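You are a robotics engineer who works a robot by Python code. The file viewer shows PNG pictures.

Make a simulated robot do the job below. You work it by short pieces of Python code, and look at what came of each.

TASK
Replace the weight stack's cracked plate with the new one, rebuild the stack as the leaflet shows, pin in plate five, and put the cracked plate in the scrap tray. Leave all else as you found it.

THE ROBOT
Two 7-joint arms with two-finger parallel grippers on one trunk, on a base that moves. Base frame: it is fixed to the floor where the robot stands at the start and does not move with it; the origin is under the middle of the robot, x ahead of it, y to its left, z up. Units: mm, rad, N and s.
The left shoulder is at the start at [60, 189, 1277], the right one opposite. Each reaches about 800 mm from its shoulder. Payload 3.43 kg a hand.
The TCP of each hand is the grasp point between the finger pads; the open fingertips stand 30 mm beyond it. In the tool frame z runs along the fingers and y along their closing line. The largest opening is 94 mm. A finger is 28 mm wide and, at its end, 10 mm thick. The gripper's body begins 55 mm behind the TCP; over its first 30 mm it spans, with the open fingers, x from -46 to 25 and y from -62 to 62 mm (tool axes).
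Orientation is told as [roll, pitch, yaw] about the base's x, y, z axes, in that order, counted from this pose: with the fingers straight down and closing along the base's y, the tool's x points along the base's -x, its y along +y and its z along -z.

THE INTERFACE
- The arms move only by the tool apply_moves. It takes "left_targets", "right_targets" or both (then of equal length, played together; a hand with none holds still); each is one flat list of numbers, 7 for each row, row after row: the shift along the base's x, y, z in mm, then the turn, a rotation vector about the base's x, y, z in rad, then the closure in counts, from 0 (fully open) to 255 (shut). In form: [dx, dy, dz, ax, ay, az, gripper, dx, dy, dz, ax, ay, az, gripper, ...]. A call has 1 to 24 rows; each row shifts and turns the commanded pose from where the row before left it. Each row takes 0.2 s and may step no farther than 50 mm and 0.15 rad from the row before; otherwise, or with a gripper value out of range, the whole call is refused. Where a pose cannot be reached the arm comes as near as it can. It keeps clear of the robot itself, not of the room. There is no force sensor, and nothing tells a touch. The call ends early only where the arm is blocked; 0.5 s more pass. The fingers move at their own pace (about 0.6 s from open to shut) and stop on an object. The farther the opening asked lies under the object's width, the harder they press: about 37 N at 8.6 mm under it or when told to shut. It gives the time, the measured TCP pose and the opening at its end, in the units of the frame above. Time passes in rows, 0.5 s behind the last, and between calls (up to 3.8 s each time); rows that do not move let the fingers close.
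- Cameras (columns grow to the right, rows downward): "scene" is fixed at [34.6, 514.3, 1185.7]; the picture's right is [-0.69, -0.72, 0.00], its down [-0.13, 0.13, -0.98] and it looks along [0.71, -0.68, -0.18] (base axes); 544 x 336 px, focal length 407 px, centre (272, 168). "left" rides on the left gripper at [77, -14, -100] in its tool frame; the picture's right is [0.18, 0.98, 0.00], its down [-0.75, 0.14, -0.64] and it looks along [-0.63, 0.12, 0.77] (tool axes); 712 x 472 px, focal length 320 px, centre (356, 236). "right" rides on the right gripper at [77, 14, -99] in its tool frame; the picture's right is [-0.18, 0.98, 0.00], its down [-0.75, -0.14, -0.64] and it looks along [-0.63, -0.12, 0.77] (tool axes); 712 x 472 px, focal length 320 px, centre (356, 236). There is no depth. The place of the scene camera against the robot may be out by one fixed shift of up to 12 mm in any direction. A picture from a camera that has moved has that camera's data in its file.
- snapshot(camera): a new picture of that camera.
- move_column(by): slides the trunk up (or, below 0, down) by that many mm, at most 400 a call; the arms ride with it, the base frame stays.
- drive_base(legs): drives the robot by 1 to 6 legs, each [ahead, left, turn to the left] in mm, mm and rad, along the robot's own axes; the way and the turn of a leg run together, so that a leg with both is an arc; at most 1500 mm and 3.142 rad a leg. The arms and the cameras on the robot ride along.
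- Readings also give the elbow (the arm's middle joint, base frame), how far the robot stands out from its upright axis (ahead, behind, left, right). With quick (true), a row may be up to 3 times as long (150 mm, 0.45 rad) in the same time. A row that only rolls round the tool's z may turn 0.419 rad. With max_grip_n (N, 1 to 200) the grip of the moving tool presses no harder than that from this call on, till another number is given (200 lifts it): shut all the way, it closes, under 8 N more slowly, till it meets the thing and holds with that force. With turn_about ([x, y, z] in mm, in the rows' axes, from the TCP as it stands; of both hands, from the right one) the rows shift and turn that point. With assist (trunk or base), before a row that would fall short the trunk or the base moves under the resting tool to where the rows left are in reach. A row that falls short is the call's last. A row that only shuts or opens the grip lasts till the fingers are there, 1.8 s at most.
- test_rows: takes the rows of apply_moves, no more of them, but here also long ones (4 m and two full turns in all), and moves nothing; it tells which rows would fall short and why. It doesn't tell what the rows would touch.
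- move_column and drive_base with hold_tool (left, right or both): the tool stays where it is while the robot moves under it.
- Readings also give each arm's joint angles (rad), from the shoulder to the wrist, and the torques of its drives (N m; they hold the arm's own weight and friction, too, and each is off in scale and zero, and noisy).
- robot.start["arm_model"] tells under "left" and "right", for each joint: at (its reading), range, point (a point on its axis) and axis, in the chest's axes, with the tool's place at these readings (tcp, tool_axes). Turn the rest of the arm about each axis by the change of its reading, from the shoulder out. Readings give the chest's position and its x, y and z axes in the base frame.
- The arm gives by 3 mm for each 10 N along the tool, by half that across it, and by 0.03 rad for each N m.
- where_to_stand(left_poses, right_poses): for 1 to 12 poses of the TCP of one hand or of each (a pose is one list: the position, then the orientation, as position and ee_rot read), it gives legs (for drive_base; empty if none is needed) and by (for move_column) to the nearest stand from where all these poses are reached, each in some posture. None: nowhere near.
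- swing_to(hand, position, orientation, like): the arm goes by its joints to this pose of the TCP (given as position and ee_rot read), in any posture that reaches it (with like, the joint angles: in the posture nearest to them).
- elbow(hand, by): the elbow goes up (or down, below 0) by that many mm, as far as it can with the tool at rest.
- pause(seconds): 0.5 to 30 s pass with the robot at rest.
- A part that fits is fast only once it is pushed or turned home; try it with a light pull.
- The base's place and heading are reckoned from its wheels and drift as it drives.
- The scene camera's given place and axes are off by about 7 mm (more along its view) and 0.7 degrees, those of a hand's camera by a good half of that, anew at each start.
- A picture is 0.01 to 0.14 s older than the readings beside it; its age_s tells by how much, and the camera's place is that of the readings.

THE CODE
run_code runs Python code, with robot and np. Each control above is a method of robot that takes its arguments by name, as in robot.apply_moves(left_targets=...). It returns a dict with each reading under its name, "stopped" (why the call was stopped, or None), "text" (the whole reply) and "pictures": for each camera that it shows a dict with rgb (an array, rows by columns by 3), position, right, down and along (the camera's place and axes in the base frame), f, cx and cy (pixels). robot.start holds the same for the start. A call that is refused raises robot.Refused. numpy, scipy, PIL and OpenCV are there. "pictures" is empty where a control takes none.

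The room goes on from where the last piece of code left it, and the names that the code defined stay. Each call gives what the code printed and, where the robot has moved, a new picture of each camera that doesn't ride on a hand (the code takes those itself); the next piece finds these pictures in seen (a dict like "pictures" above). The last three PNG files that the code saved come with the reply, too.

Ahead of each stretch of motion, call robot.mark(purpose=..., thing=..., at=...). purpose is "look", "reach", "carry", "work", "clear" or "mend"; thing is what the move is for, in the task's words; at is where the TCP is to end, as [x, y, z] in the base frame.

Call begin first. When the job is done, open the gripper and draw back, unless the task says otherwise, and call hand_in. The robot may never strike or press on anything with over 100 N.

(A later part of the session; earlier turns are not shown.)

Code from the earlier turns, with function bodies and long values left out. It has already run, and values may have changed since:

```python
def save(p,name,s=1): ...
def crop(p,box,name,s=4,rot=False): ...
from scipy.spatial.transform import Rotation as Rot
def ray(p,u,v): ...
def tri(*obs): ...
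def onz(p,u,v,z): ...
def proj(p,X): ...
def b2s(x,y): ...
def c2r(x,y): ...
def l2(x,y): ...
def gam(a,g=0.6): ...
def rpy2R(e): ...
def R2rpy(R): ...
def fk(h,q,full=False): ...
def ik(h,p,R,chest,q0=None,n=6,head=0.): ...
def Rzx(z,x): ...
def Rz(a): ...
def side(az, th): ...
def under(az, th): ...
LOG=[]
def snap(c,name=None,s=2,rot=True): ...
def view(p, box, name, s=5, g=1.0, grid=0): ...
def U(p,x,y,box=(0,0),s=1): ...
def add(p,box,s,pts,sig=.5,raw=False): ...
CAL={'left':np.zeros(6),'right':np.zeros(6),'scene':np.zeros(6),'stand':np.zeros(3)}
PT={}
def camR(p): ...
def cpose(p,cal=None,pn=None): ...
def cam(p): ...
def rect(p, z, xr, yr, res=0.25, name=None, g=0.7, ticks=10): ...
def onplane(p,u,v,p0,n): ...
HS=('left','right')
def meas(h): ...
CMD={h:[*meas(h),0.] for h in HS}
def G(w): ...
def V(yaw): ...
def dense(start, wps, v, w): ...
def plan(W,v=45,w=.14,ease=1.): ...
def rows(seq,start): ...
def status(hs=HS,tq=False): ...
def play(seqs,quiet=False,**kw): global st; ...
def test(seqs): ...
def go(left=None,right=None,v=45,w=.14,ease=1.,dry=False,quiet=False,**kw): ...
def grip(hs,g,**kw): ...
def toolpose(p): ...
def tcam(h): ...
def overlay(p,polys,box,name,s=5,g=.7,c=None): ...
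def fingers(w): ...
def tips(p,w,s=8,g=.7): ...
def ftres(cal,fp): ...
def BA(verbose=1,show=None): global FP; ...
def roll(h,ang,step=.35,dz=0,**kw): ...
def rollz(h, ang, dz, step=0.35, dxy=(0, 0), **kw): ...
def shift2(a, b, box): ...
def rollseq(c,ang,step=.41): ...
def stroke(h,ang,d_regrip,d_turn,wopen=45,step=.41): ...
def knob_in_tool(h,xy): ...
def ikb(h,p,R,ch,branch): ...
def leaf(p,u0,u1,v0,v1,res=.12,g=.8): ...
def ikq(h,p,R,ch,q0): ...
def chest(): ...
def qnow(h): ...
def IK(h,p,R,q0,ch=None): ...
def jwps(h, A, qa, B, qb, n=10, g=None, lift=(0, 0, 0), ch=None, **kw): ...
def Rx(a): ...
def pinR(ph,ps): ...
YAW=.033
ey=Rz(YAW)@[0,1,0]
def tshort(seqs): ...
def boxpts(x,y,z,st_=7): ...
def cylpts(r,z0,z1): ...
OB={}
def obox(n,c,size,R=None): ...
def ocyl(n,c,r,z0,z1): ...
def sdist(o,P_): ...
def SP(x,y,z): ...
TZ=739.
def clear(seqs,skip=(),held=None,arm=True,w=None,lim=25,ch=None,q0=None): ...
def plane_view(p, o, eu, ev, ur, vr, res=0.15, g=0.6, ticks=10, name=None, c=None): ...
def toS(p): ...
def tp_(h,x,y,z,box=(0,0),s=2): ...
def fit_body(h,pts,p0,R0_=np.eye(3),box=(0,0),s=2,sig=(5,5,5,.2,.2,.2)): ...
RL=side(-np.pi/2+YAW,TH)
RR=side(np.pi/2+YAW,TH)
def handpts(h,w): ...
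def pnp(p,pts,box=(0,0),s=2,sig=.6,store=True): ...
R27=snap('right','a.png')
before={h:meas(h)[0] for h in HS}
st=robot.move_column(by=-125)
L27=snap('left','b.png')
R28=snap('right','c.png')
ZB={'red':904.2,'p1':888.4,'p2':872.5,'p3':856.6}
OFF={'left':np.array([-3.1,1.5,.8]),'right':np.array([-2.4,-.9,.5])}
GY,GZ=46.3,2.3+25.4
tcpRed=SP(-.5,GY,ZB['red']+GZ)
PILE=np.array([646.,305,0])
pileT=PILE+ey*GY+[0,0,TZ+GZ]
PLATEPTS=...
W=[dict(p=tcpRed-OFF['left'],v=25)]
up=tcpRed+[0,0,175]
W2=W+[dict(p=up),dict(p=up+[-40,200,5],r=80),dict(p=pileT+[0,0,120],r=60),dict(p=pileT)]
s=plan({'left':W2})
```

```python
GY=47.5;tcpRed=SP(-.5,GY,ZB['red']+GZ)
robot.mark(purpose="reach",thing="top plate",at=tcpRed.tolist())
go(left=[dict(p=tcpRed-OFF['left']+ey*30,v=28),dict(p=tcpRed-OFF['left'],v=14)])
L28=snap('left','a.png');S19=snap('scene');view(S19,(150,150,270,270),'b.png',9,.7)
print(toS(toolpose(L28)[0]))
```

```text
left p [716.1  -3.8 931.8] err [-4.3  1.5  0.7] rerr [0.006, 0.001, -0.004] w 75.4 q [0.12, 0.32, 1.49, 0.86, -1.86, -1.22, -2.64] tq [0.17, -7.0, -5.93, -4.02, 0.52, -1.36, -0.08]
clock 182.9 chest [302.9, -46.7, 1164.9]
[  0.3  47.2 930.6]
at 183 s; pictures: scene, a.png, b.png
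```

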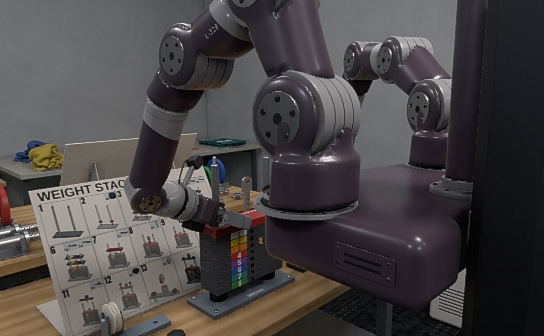

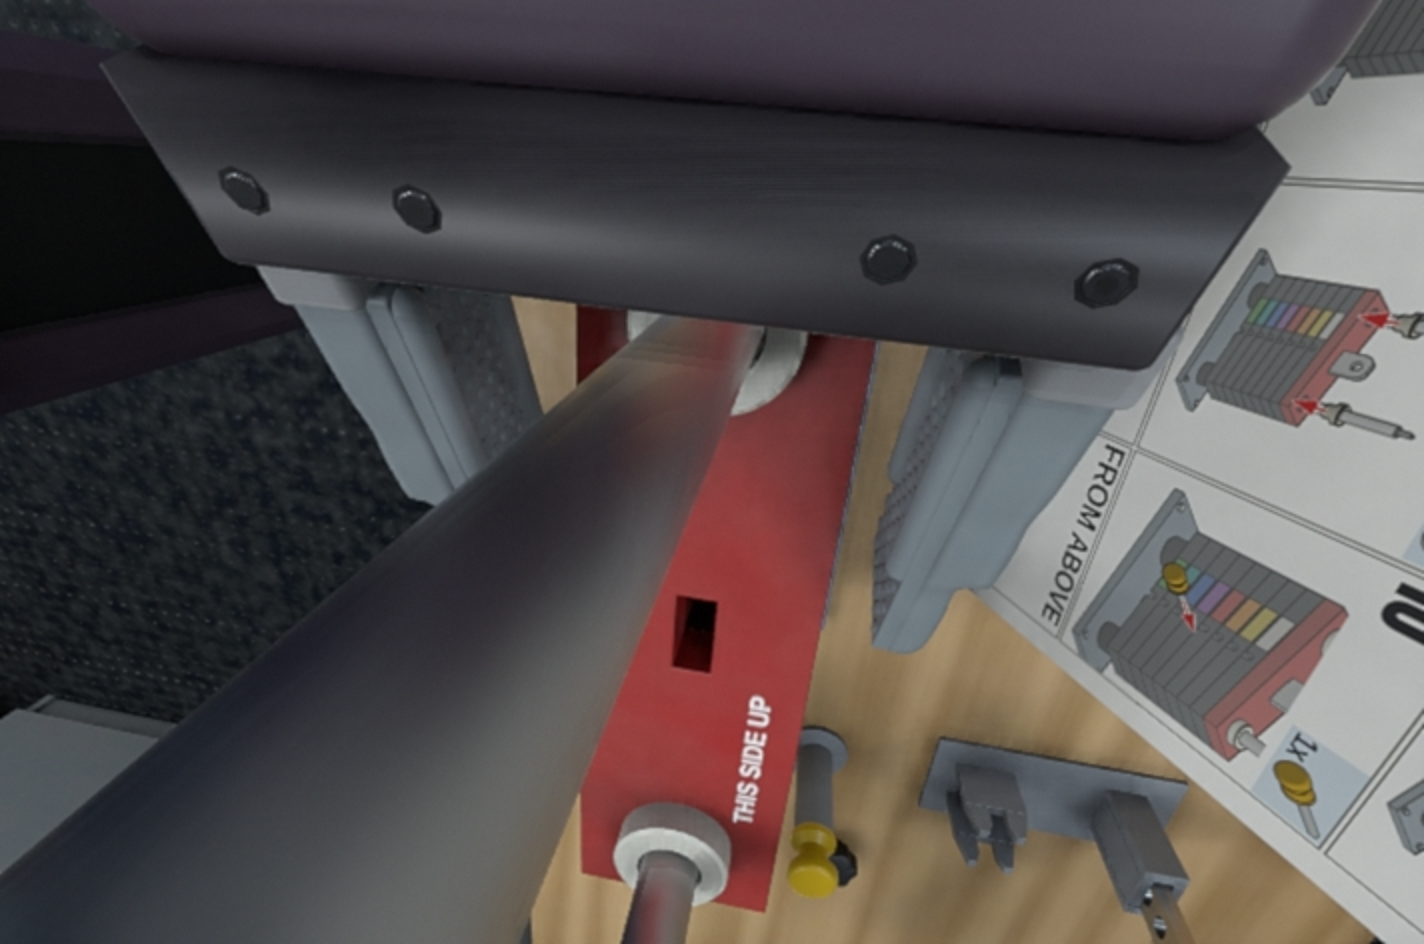

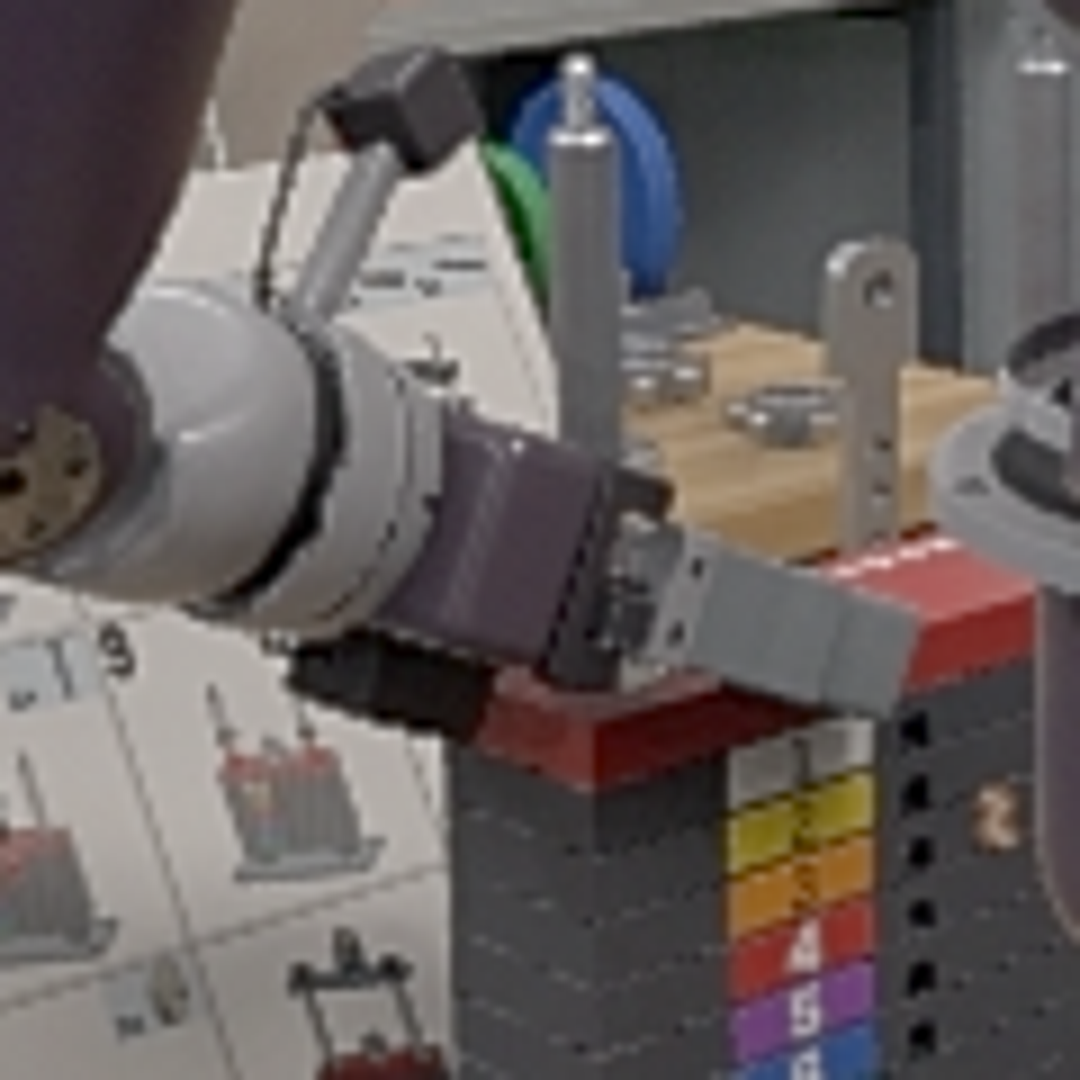

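```python
import inspect
L29=snap('left','L29.png'); R29=snap('right','R29.png'); S29=snap('scene','S29.png')
print(PLATEPTS['left'].min(0),PLATEPTS['left'].max(0))
print(list(OB))
print(toolpose(L29))
```

```text
[-47.8 -29.  -43.7] [ 51.2  29.  144.3]
['table', 'base', 'plates', 'rodL', 'rodR', 'bushL', 'bushR', 'pinholder', 'pinfoot', 'fork', 'stemholder', 'holderplate', 'knobL', 'knobR', 'new', 'leaflet', 'leaffoot', 'pinknob', 'bar', 'pulley', 'stem']
(array([718.2,  -4.1, 930.6]), array([[ 0. , -1. ,  0. ],
       [-0.4, -0. , -0.9],
       [ 0.9, -0. , -0.4]]))
at 183 s; pictures: L29.png, R29.png, S29.png
```

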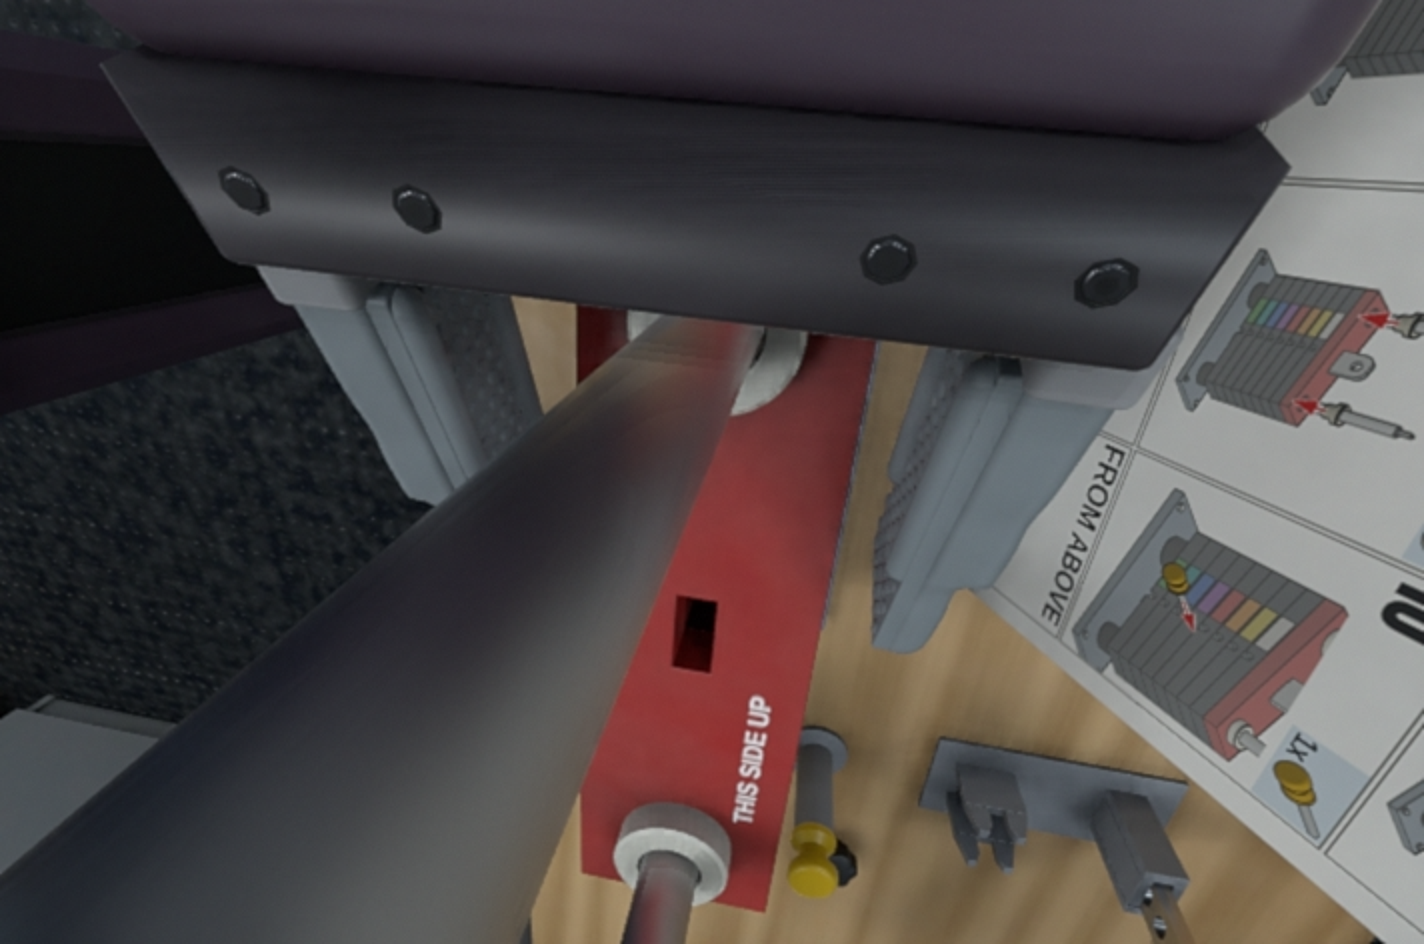

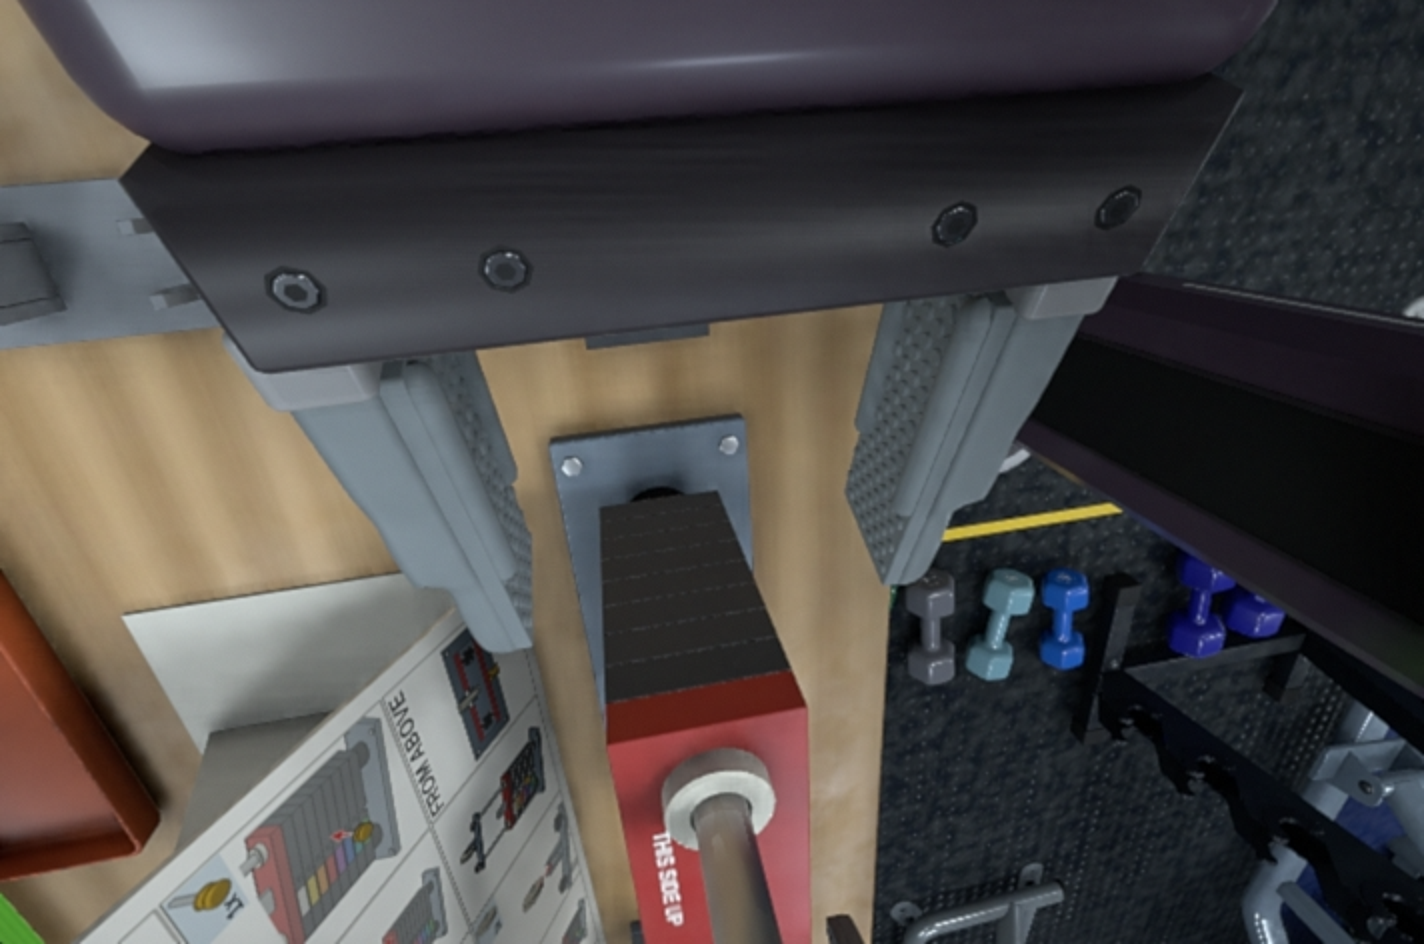

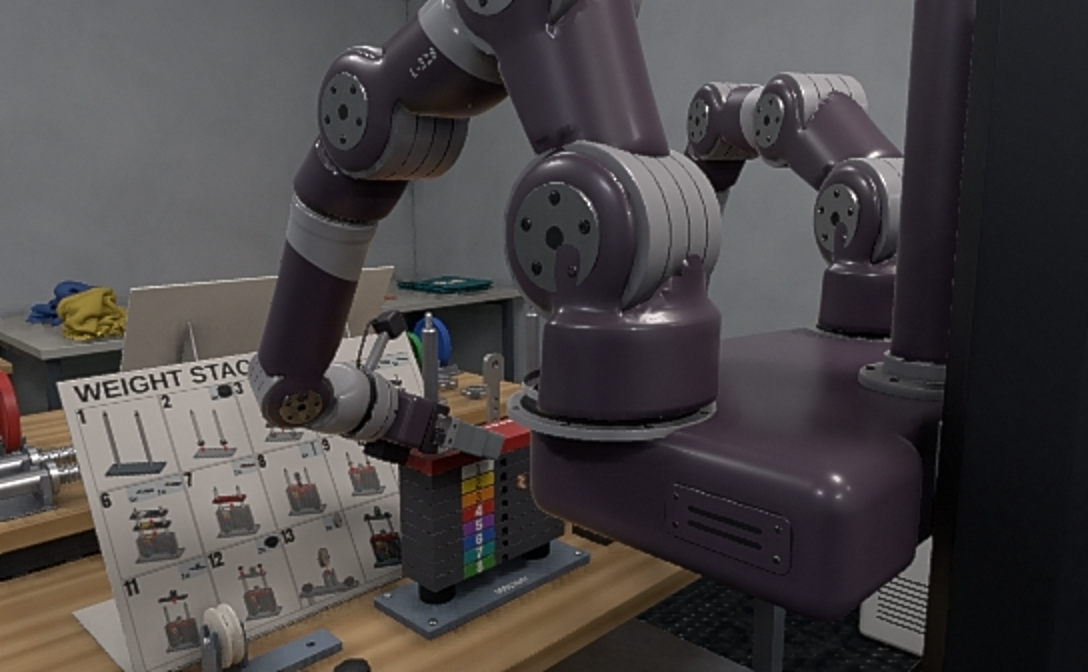

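```python
c=tcam('right');w=st['right_grip_width'];print(w,st['left_grip_width'])
def onpad(h,x,y,yy):
    return onplane(tcam(h),712-x/2,472-y/2,np.array([0,yy,0.]),np.array([0,1.,0]))
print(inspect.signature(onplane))
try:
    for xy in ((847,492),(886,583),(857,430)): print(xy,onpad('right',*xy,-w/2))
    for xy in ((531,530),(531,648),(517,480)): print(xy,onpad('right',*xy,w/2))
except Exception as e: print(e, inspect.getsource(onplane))
view(S29,(190,195,290,255),'z1.png',12,.75)
view(R29,(410,190,500,300),'z2.png',9,.8)
```

```text
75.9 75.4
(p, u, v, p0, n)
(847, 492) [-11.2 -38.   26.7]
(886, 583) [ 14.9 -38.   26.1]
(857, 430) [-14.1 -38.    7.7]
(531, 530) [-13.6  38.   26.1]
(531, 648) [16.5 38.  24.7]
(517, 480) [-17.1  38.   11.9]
at 183 s; pictures: z1.png, z2.png
```

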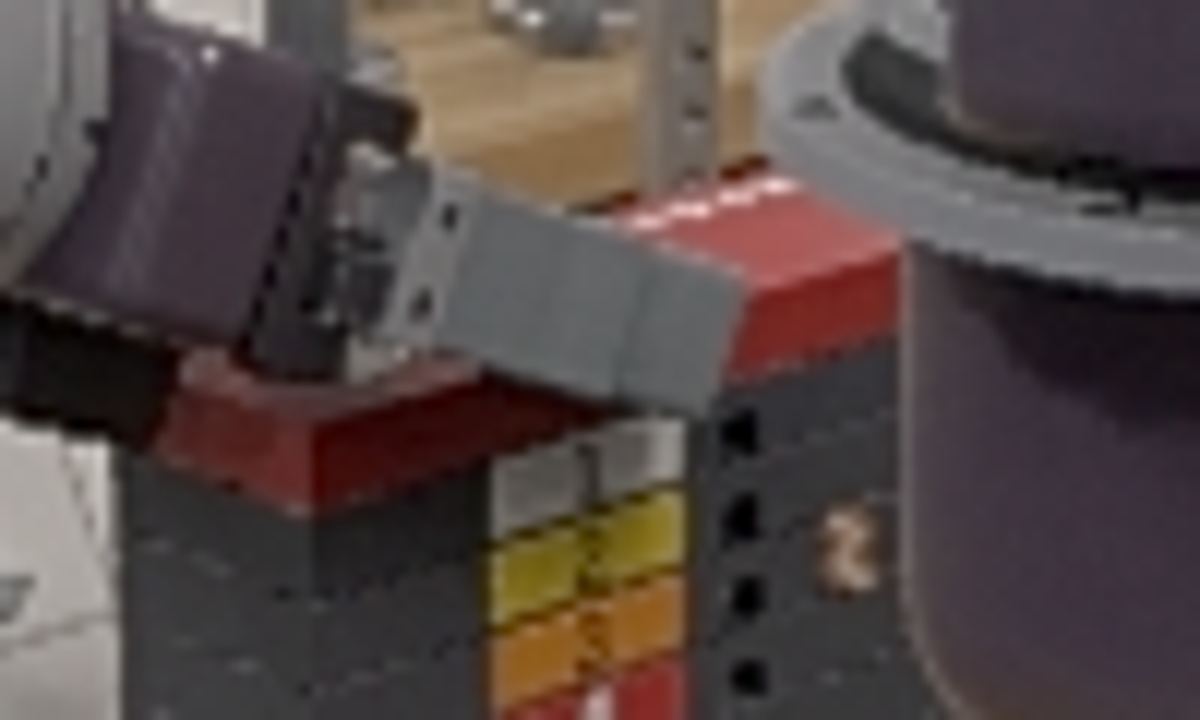

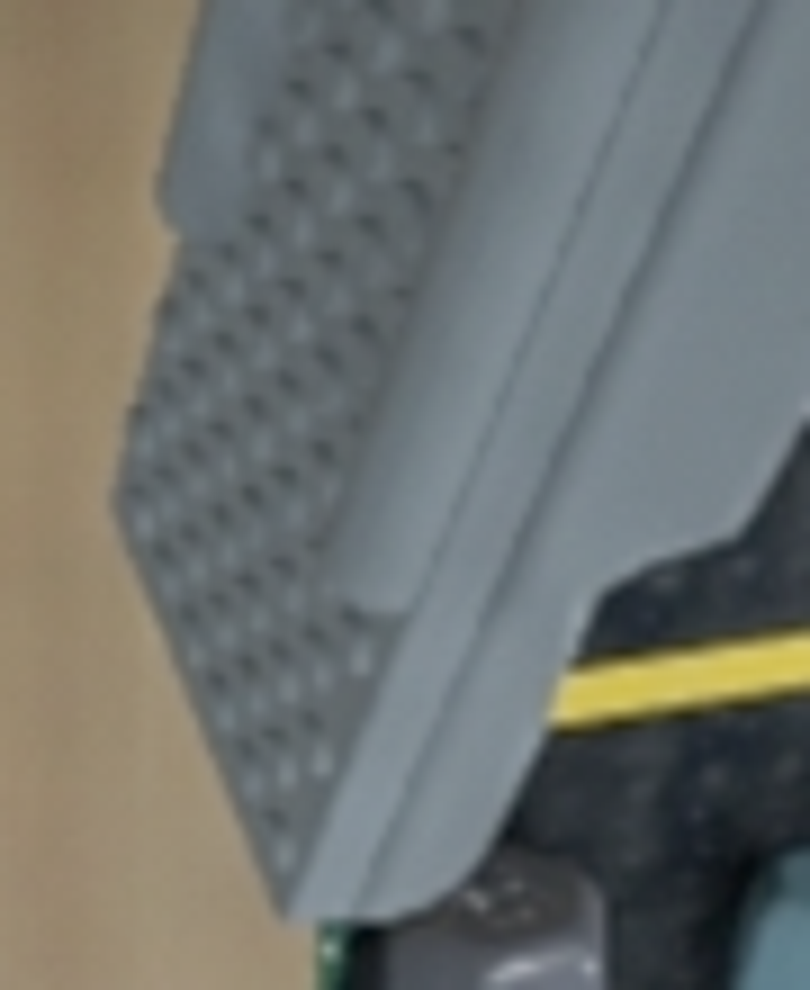

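```python
robot.mark(purpose='reach',thing='red top plate',at=tcpRed.tolist())
grip('left',255)
L30=snap('left');R30=snap('right');S30=snap('scene')
REDgrip=[CMD['left'][0].copy(),CMD['left'][1].copy()]
print(toS(toolpose(L30)[0]))
view(L30,(200,130,500,472),'z1.png',3,.8)
view(R30,(270,300,440,472),'z2.png',5,.8)
```

```text
left p [716.2  -3.5 931.9] err [-4.2  1.8  0.8] rerr [0.006, 0.001, -0.003] w 61.9 q [0.12, 0.32, 1.48, 0.86, -1.86, -1.22, -2.64] tq [-0.18, -6.89, -6.72, -4.5, 0.55, -1.39, 0.01]
clock 183.8 chest [302.9, -46.7, 1164.9]
[  0.5  47.4 930.6]
at 184 s; pictures: scene, z1.png, z2.png
```

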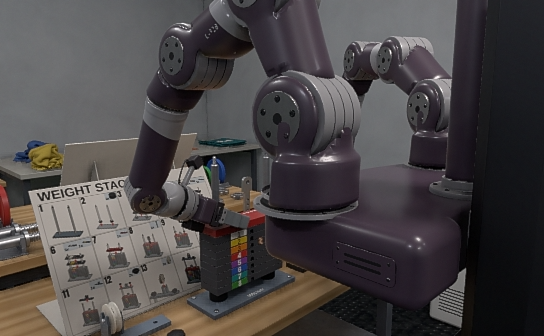

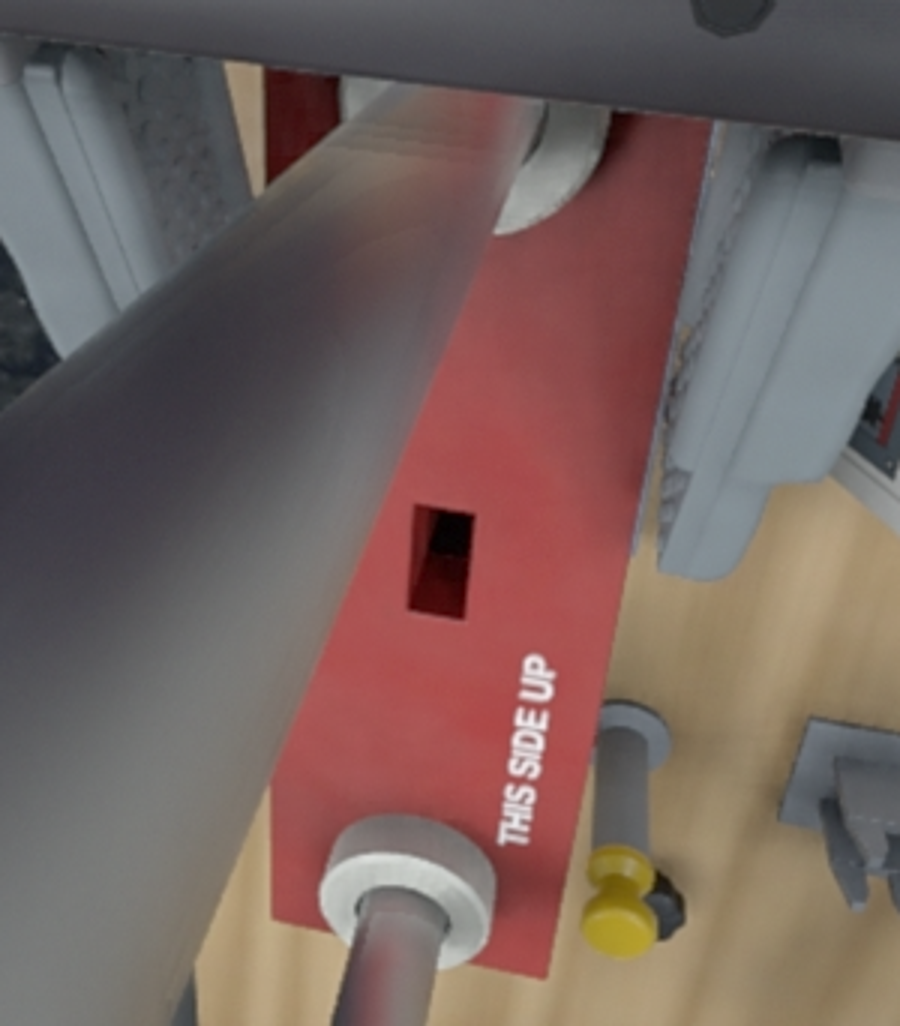

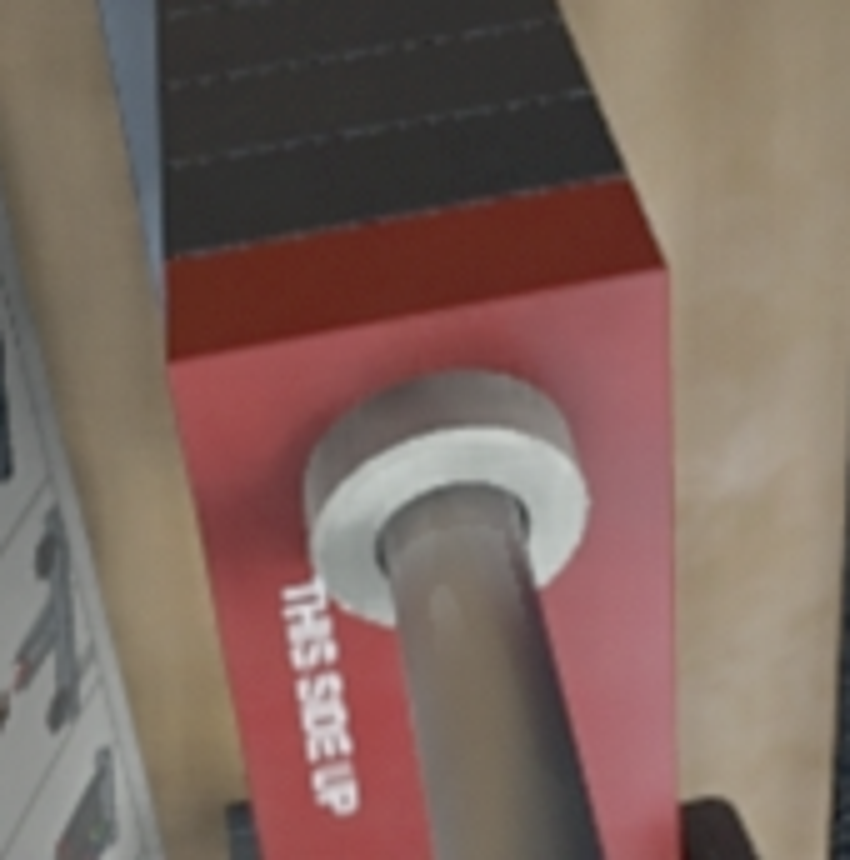

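```python
r=robot.snapshot(camera='left');print(r['text'][:1500])
L31=snap('left','L31.png')
view(L31,(380,150,520,340),'z1.png',6,.8)
```

```text
taken
at 184 s; pictures: L31.png, z1.png
```

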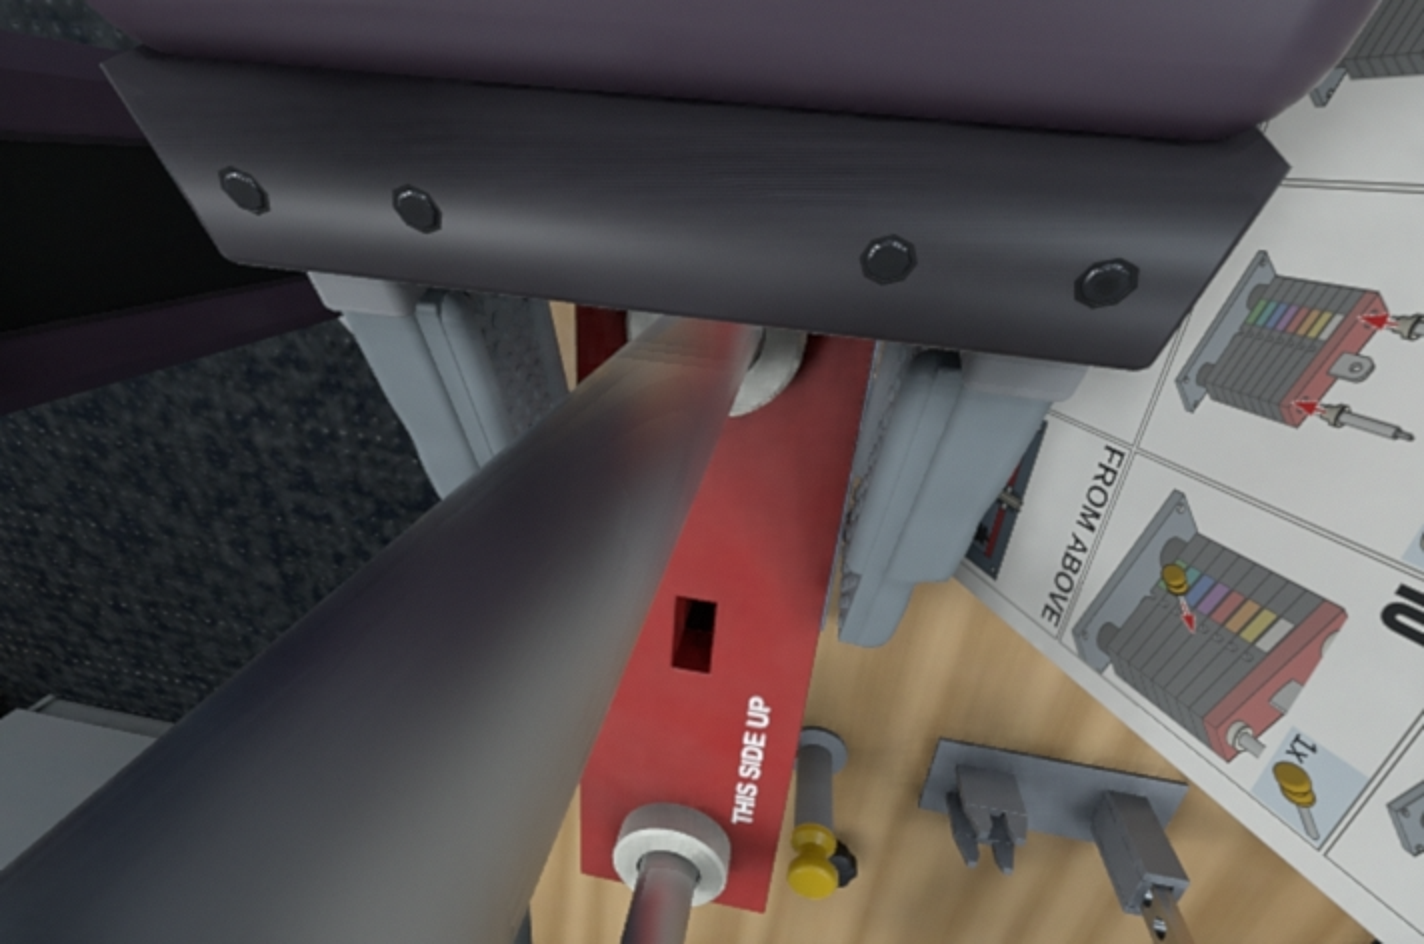

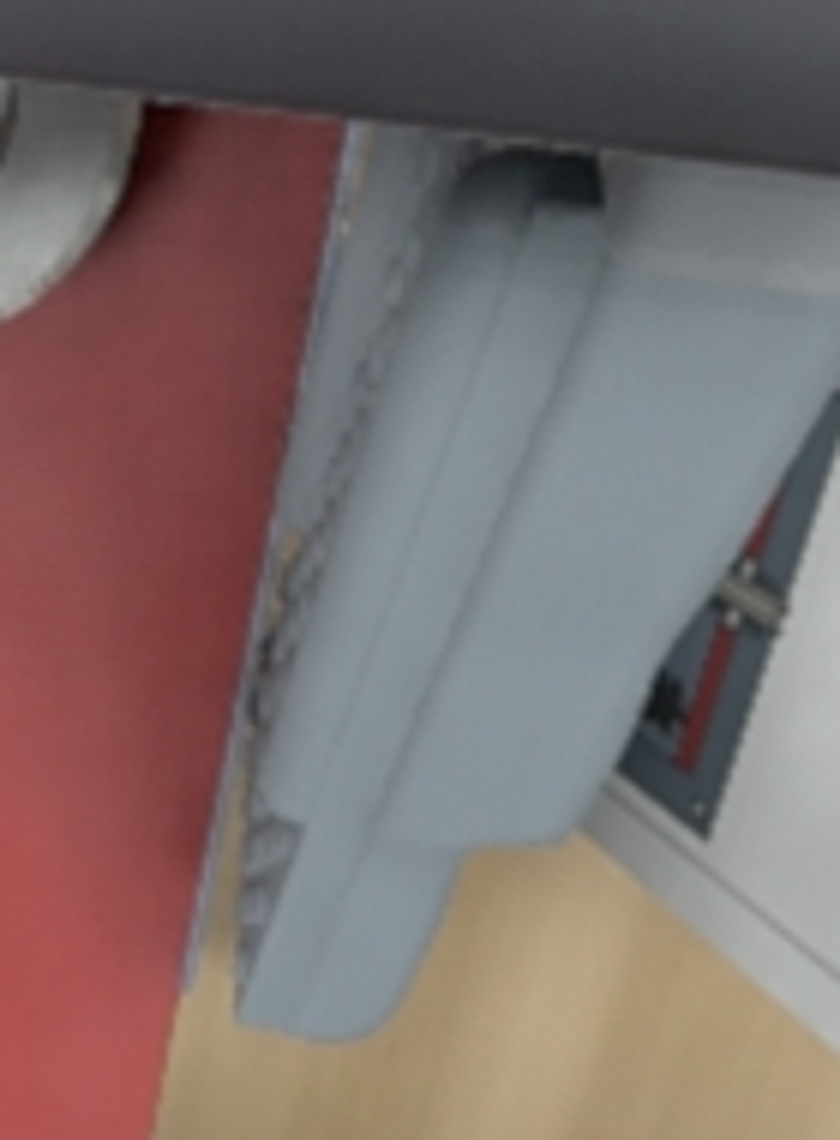

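```python
print([(p['id'],p['hand'][0],p.get('w')) for p in LOG if p['hand']!='scene'])
c=cam(L31)
for xy in ((581,872),(766,912),(876,341),(677,597),(716,602),(711,672),(671,666)):
    print(xy,toS(onz(*U(L31,*xy,(0,0),2),919.8)) if True else '')
R31=snap('right','R31.png');S31=snap('scene')
view(R31,(290,430,450,472),'z2.png',9,.6)
view(S31,(190,195,290,255),'z1.png',12,.75)
```

```text
[(0, 'l', 94.0), (1, 'r', 94.2), (3, 'l', None), (4, 'r', None), (5, 'l', 69.9), (6, 'r', 94.2), (8, 'l', 55.2), (9, 'l', 55.2), (10, 'l', 32.0), (12, 'l', 32.0), (14, 'l', 32.0), (16, 'l', 32.0), (18, 'l', 32.0), (20, 'l', 32.0), (22, 'l', 32.0), (24, 'l', 32.0), (25, 'r', 94.2), (26, 'l', 32.0), (27, 'l', 48.0), (28, 'r', 54.9), (29, 'l', 58.0), (30, 'r', 32.1), (31, 'r', 32.1), (32, 'r', 32.1), (33, 'r', 32.1), (34, 'r', 32.1), (35, 'r', 31.7), (36, 'r', 31.7), (37, 'r', 31.7), (38, 'r', 47.6), (39, 'r', 75.6), (40, 'r', 57.7), (41, 'r', 57.7), (42, 'r', 73.9), (43, 'r', 46.2), (45, 'r', 46.2), (46, 'r', 24.0), (47, 'r', 24.0), (49, 'r', 24.0), (51, 'r', 24.0), (53, 'r', 46.0), (54, 'l', 53.7), (55, 'l', 35.9), (56, 'l', 35.9), (58, 'l', 35.9), (60, 'l', 35.9), (62, 'l', 35.9), (63, 'l', 35.9), (64, 'l', 51.5), (65, 'l', 75.4), (66, 'r', 56.1), (67, 'l', 75.4), (68, 'r', 35.7), (69, 'r', 35.7), (71, 'r', 35.7), (72, 'l', 75.4), (73, 'r', 35.7), (74, 'l', 75.4), (75, 'r', 35.7), (76, 'r', 58.1), (77, 'r', 75.9), (78, 'l', 75.4), (79, 'r', 75.9), (80, 'l', 75.4), (82, 'l', 75.4), (83, 'r', 75.9), (85, 'l', 61.9), (86, 'r', 75.9), (88, 'l', 61.9)]
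(581, 872) [-32.5 -99.1 919.8]
(766, 912) [ 26.5 -98.5 919.8]
(876, 341) [ 27.6  77.9 919.8]
(677, 597) [ -7.3  12.2 919.8]
(716, 602) [  2.1  12.6 919.8]
(711, 672) [  2.6  -8.8 919.8]
(671, 666) [ -7.7  -9.2 919.8]
at 184 s; pictures: R31.png, z2.png, z1.png
```

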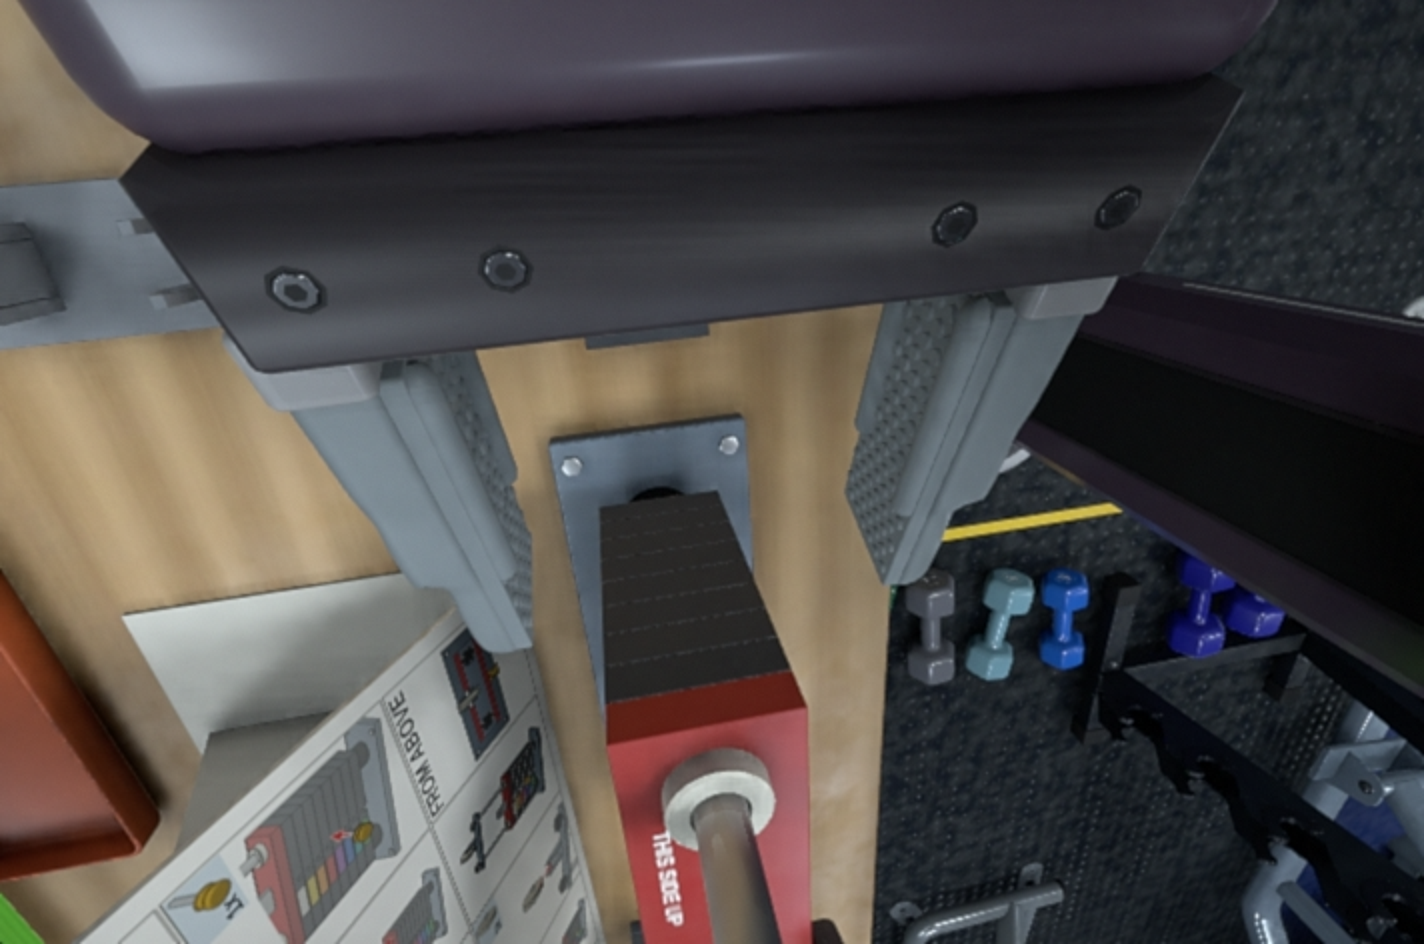

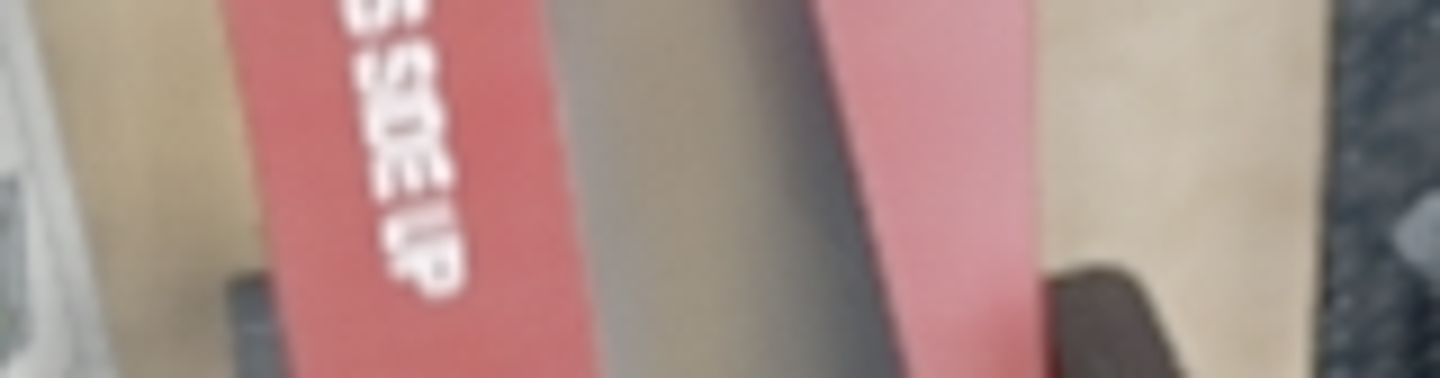

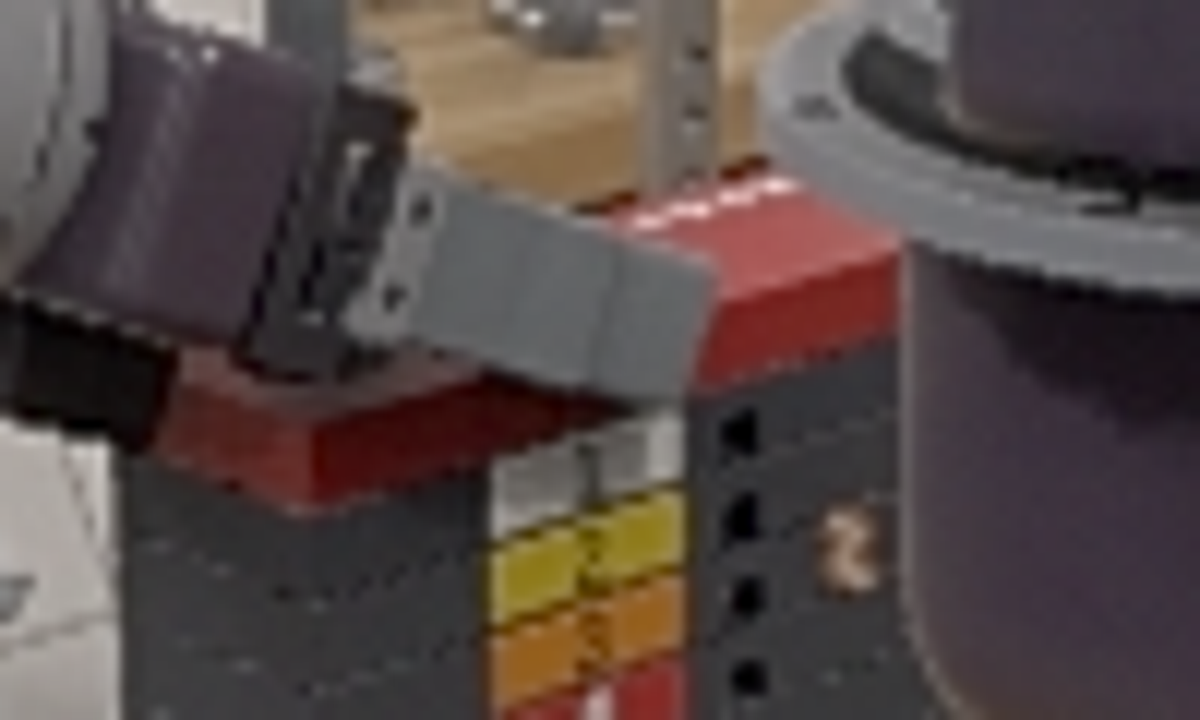

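```python
st=robot.pause(seconds=0.5);status(['left'],True)
L32=snap('left')
print(CAL)
view(L32,(380,150,520,340),'z1.png',6,.8)
view(L32,(200,130,340,260),'z2.png',7,.6)
```

```text
left p [716.3  -3.5 931.9] err [-4.1  1.8  0.8] rerr [0.006, 0.001, -0.003] w 61.9 q [0.12, 0.32, 1.48, 0.86, -1.86, -1.22, -2.63] tq [-0.12, -7.12, -6.6, -4.53, 0.55, -1.31, -0.02]
clock 184.3 chest [302.9, -46.7, 1164.9]
{'left': array([-1.5, -1.2,  5.1,  0. , -0. , -0. ]), 'right': array([-1.1, -1.6,  2.1,  0. , -0. ,  0. ]), 'scene': array([-0.7, -3.4,  1.5,  0. ,  0. ,  0. ]), 'stand': array([-3.6,  1.8, -0. ])}
at 184 s; pictures: scene, z1.png, z2.png
```

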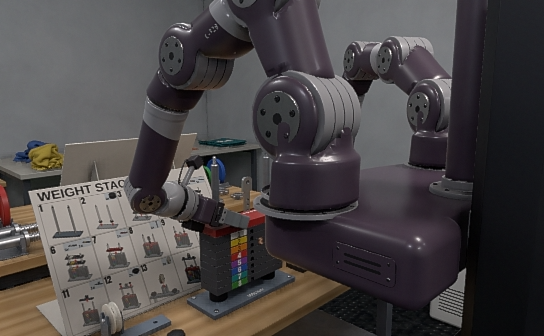

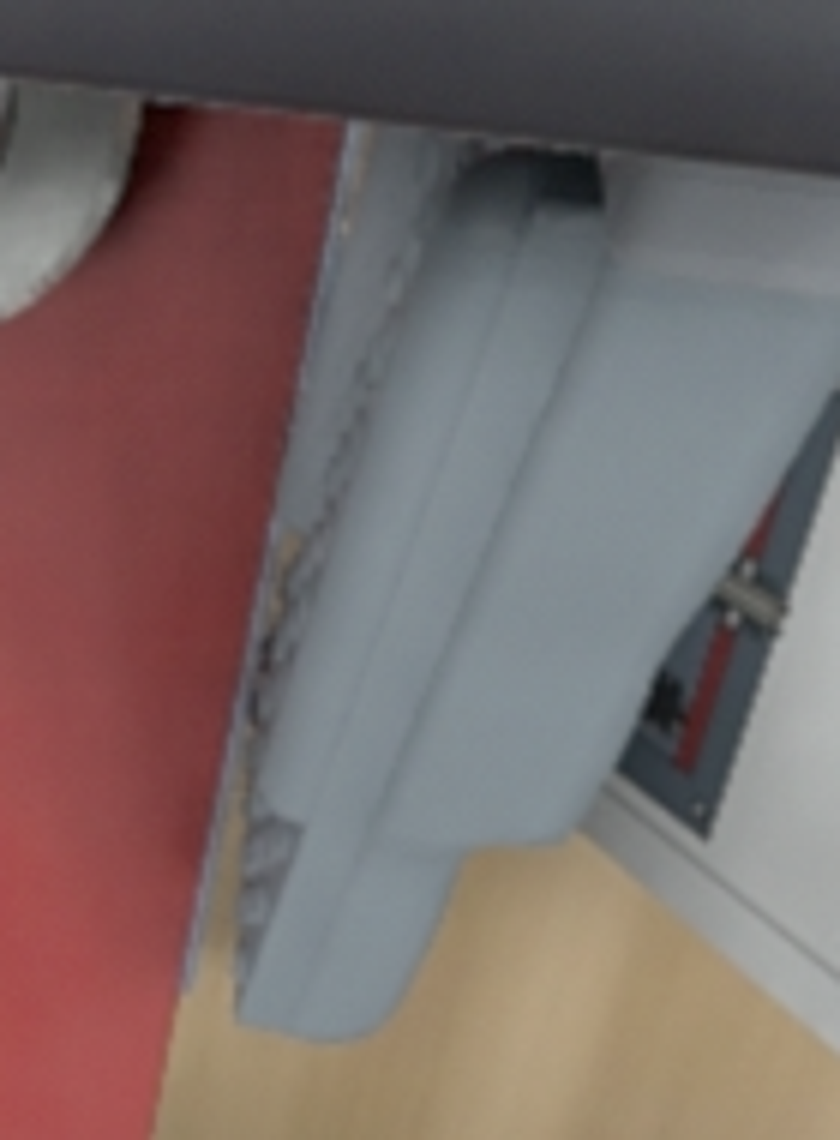

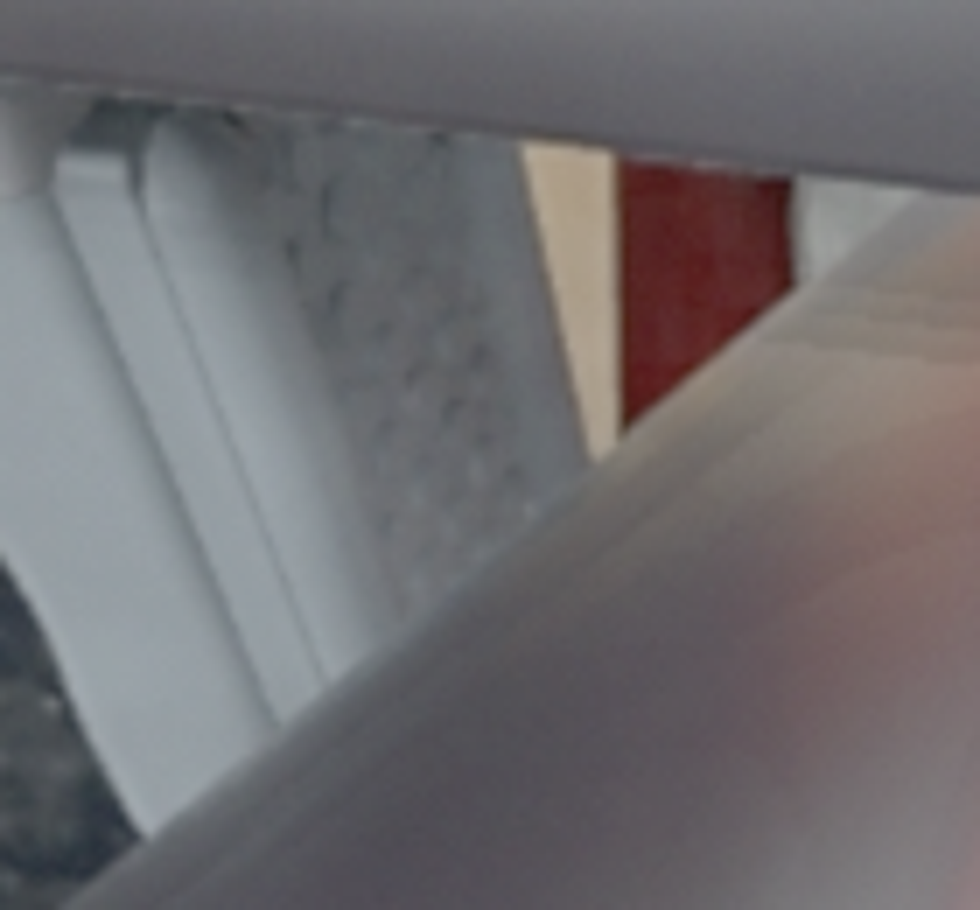

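```python
print(tcam('left')['position'],tcam('right')['position'])
view(LOG[26],(290,140,460,340),'z1.png',5,.7)
view(LOG[71],(260,140,430,340),'z2.png',5,.7)
view(LOG[41],(220,130,500,350),'z3.png',5,.7)
```

```text
[ 74.7 -15.3 -95. ] [ 77.4  13.1 -96.4]
at 184 s; pictures: z1.png, z2.png, z3.png
```

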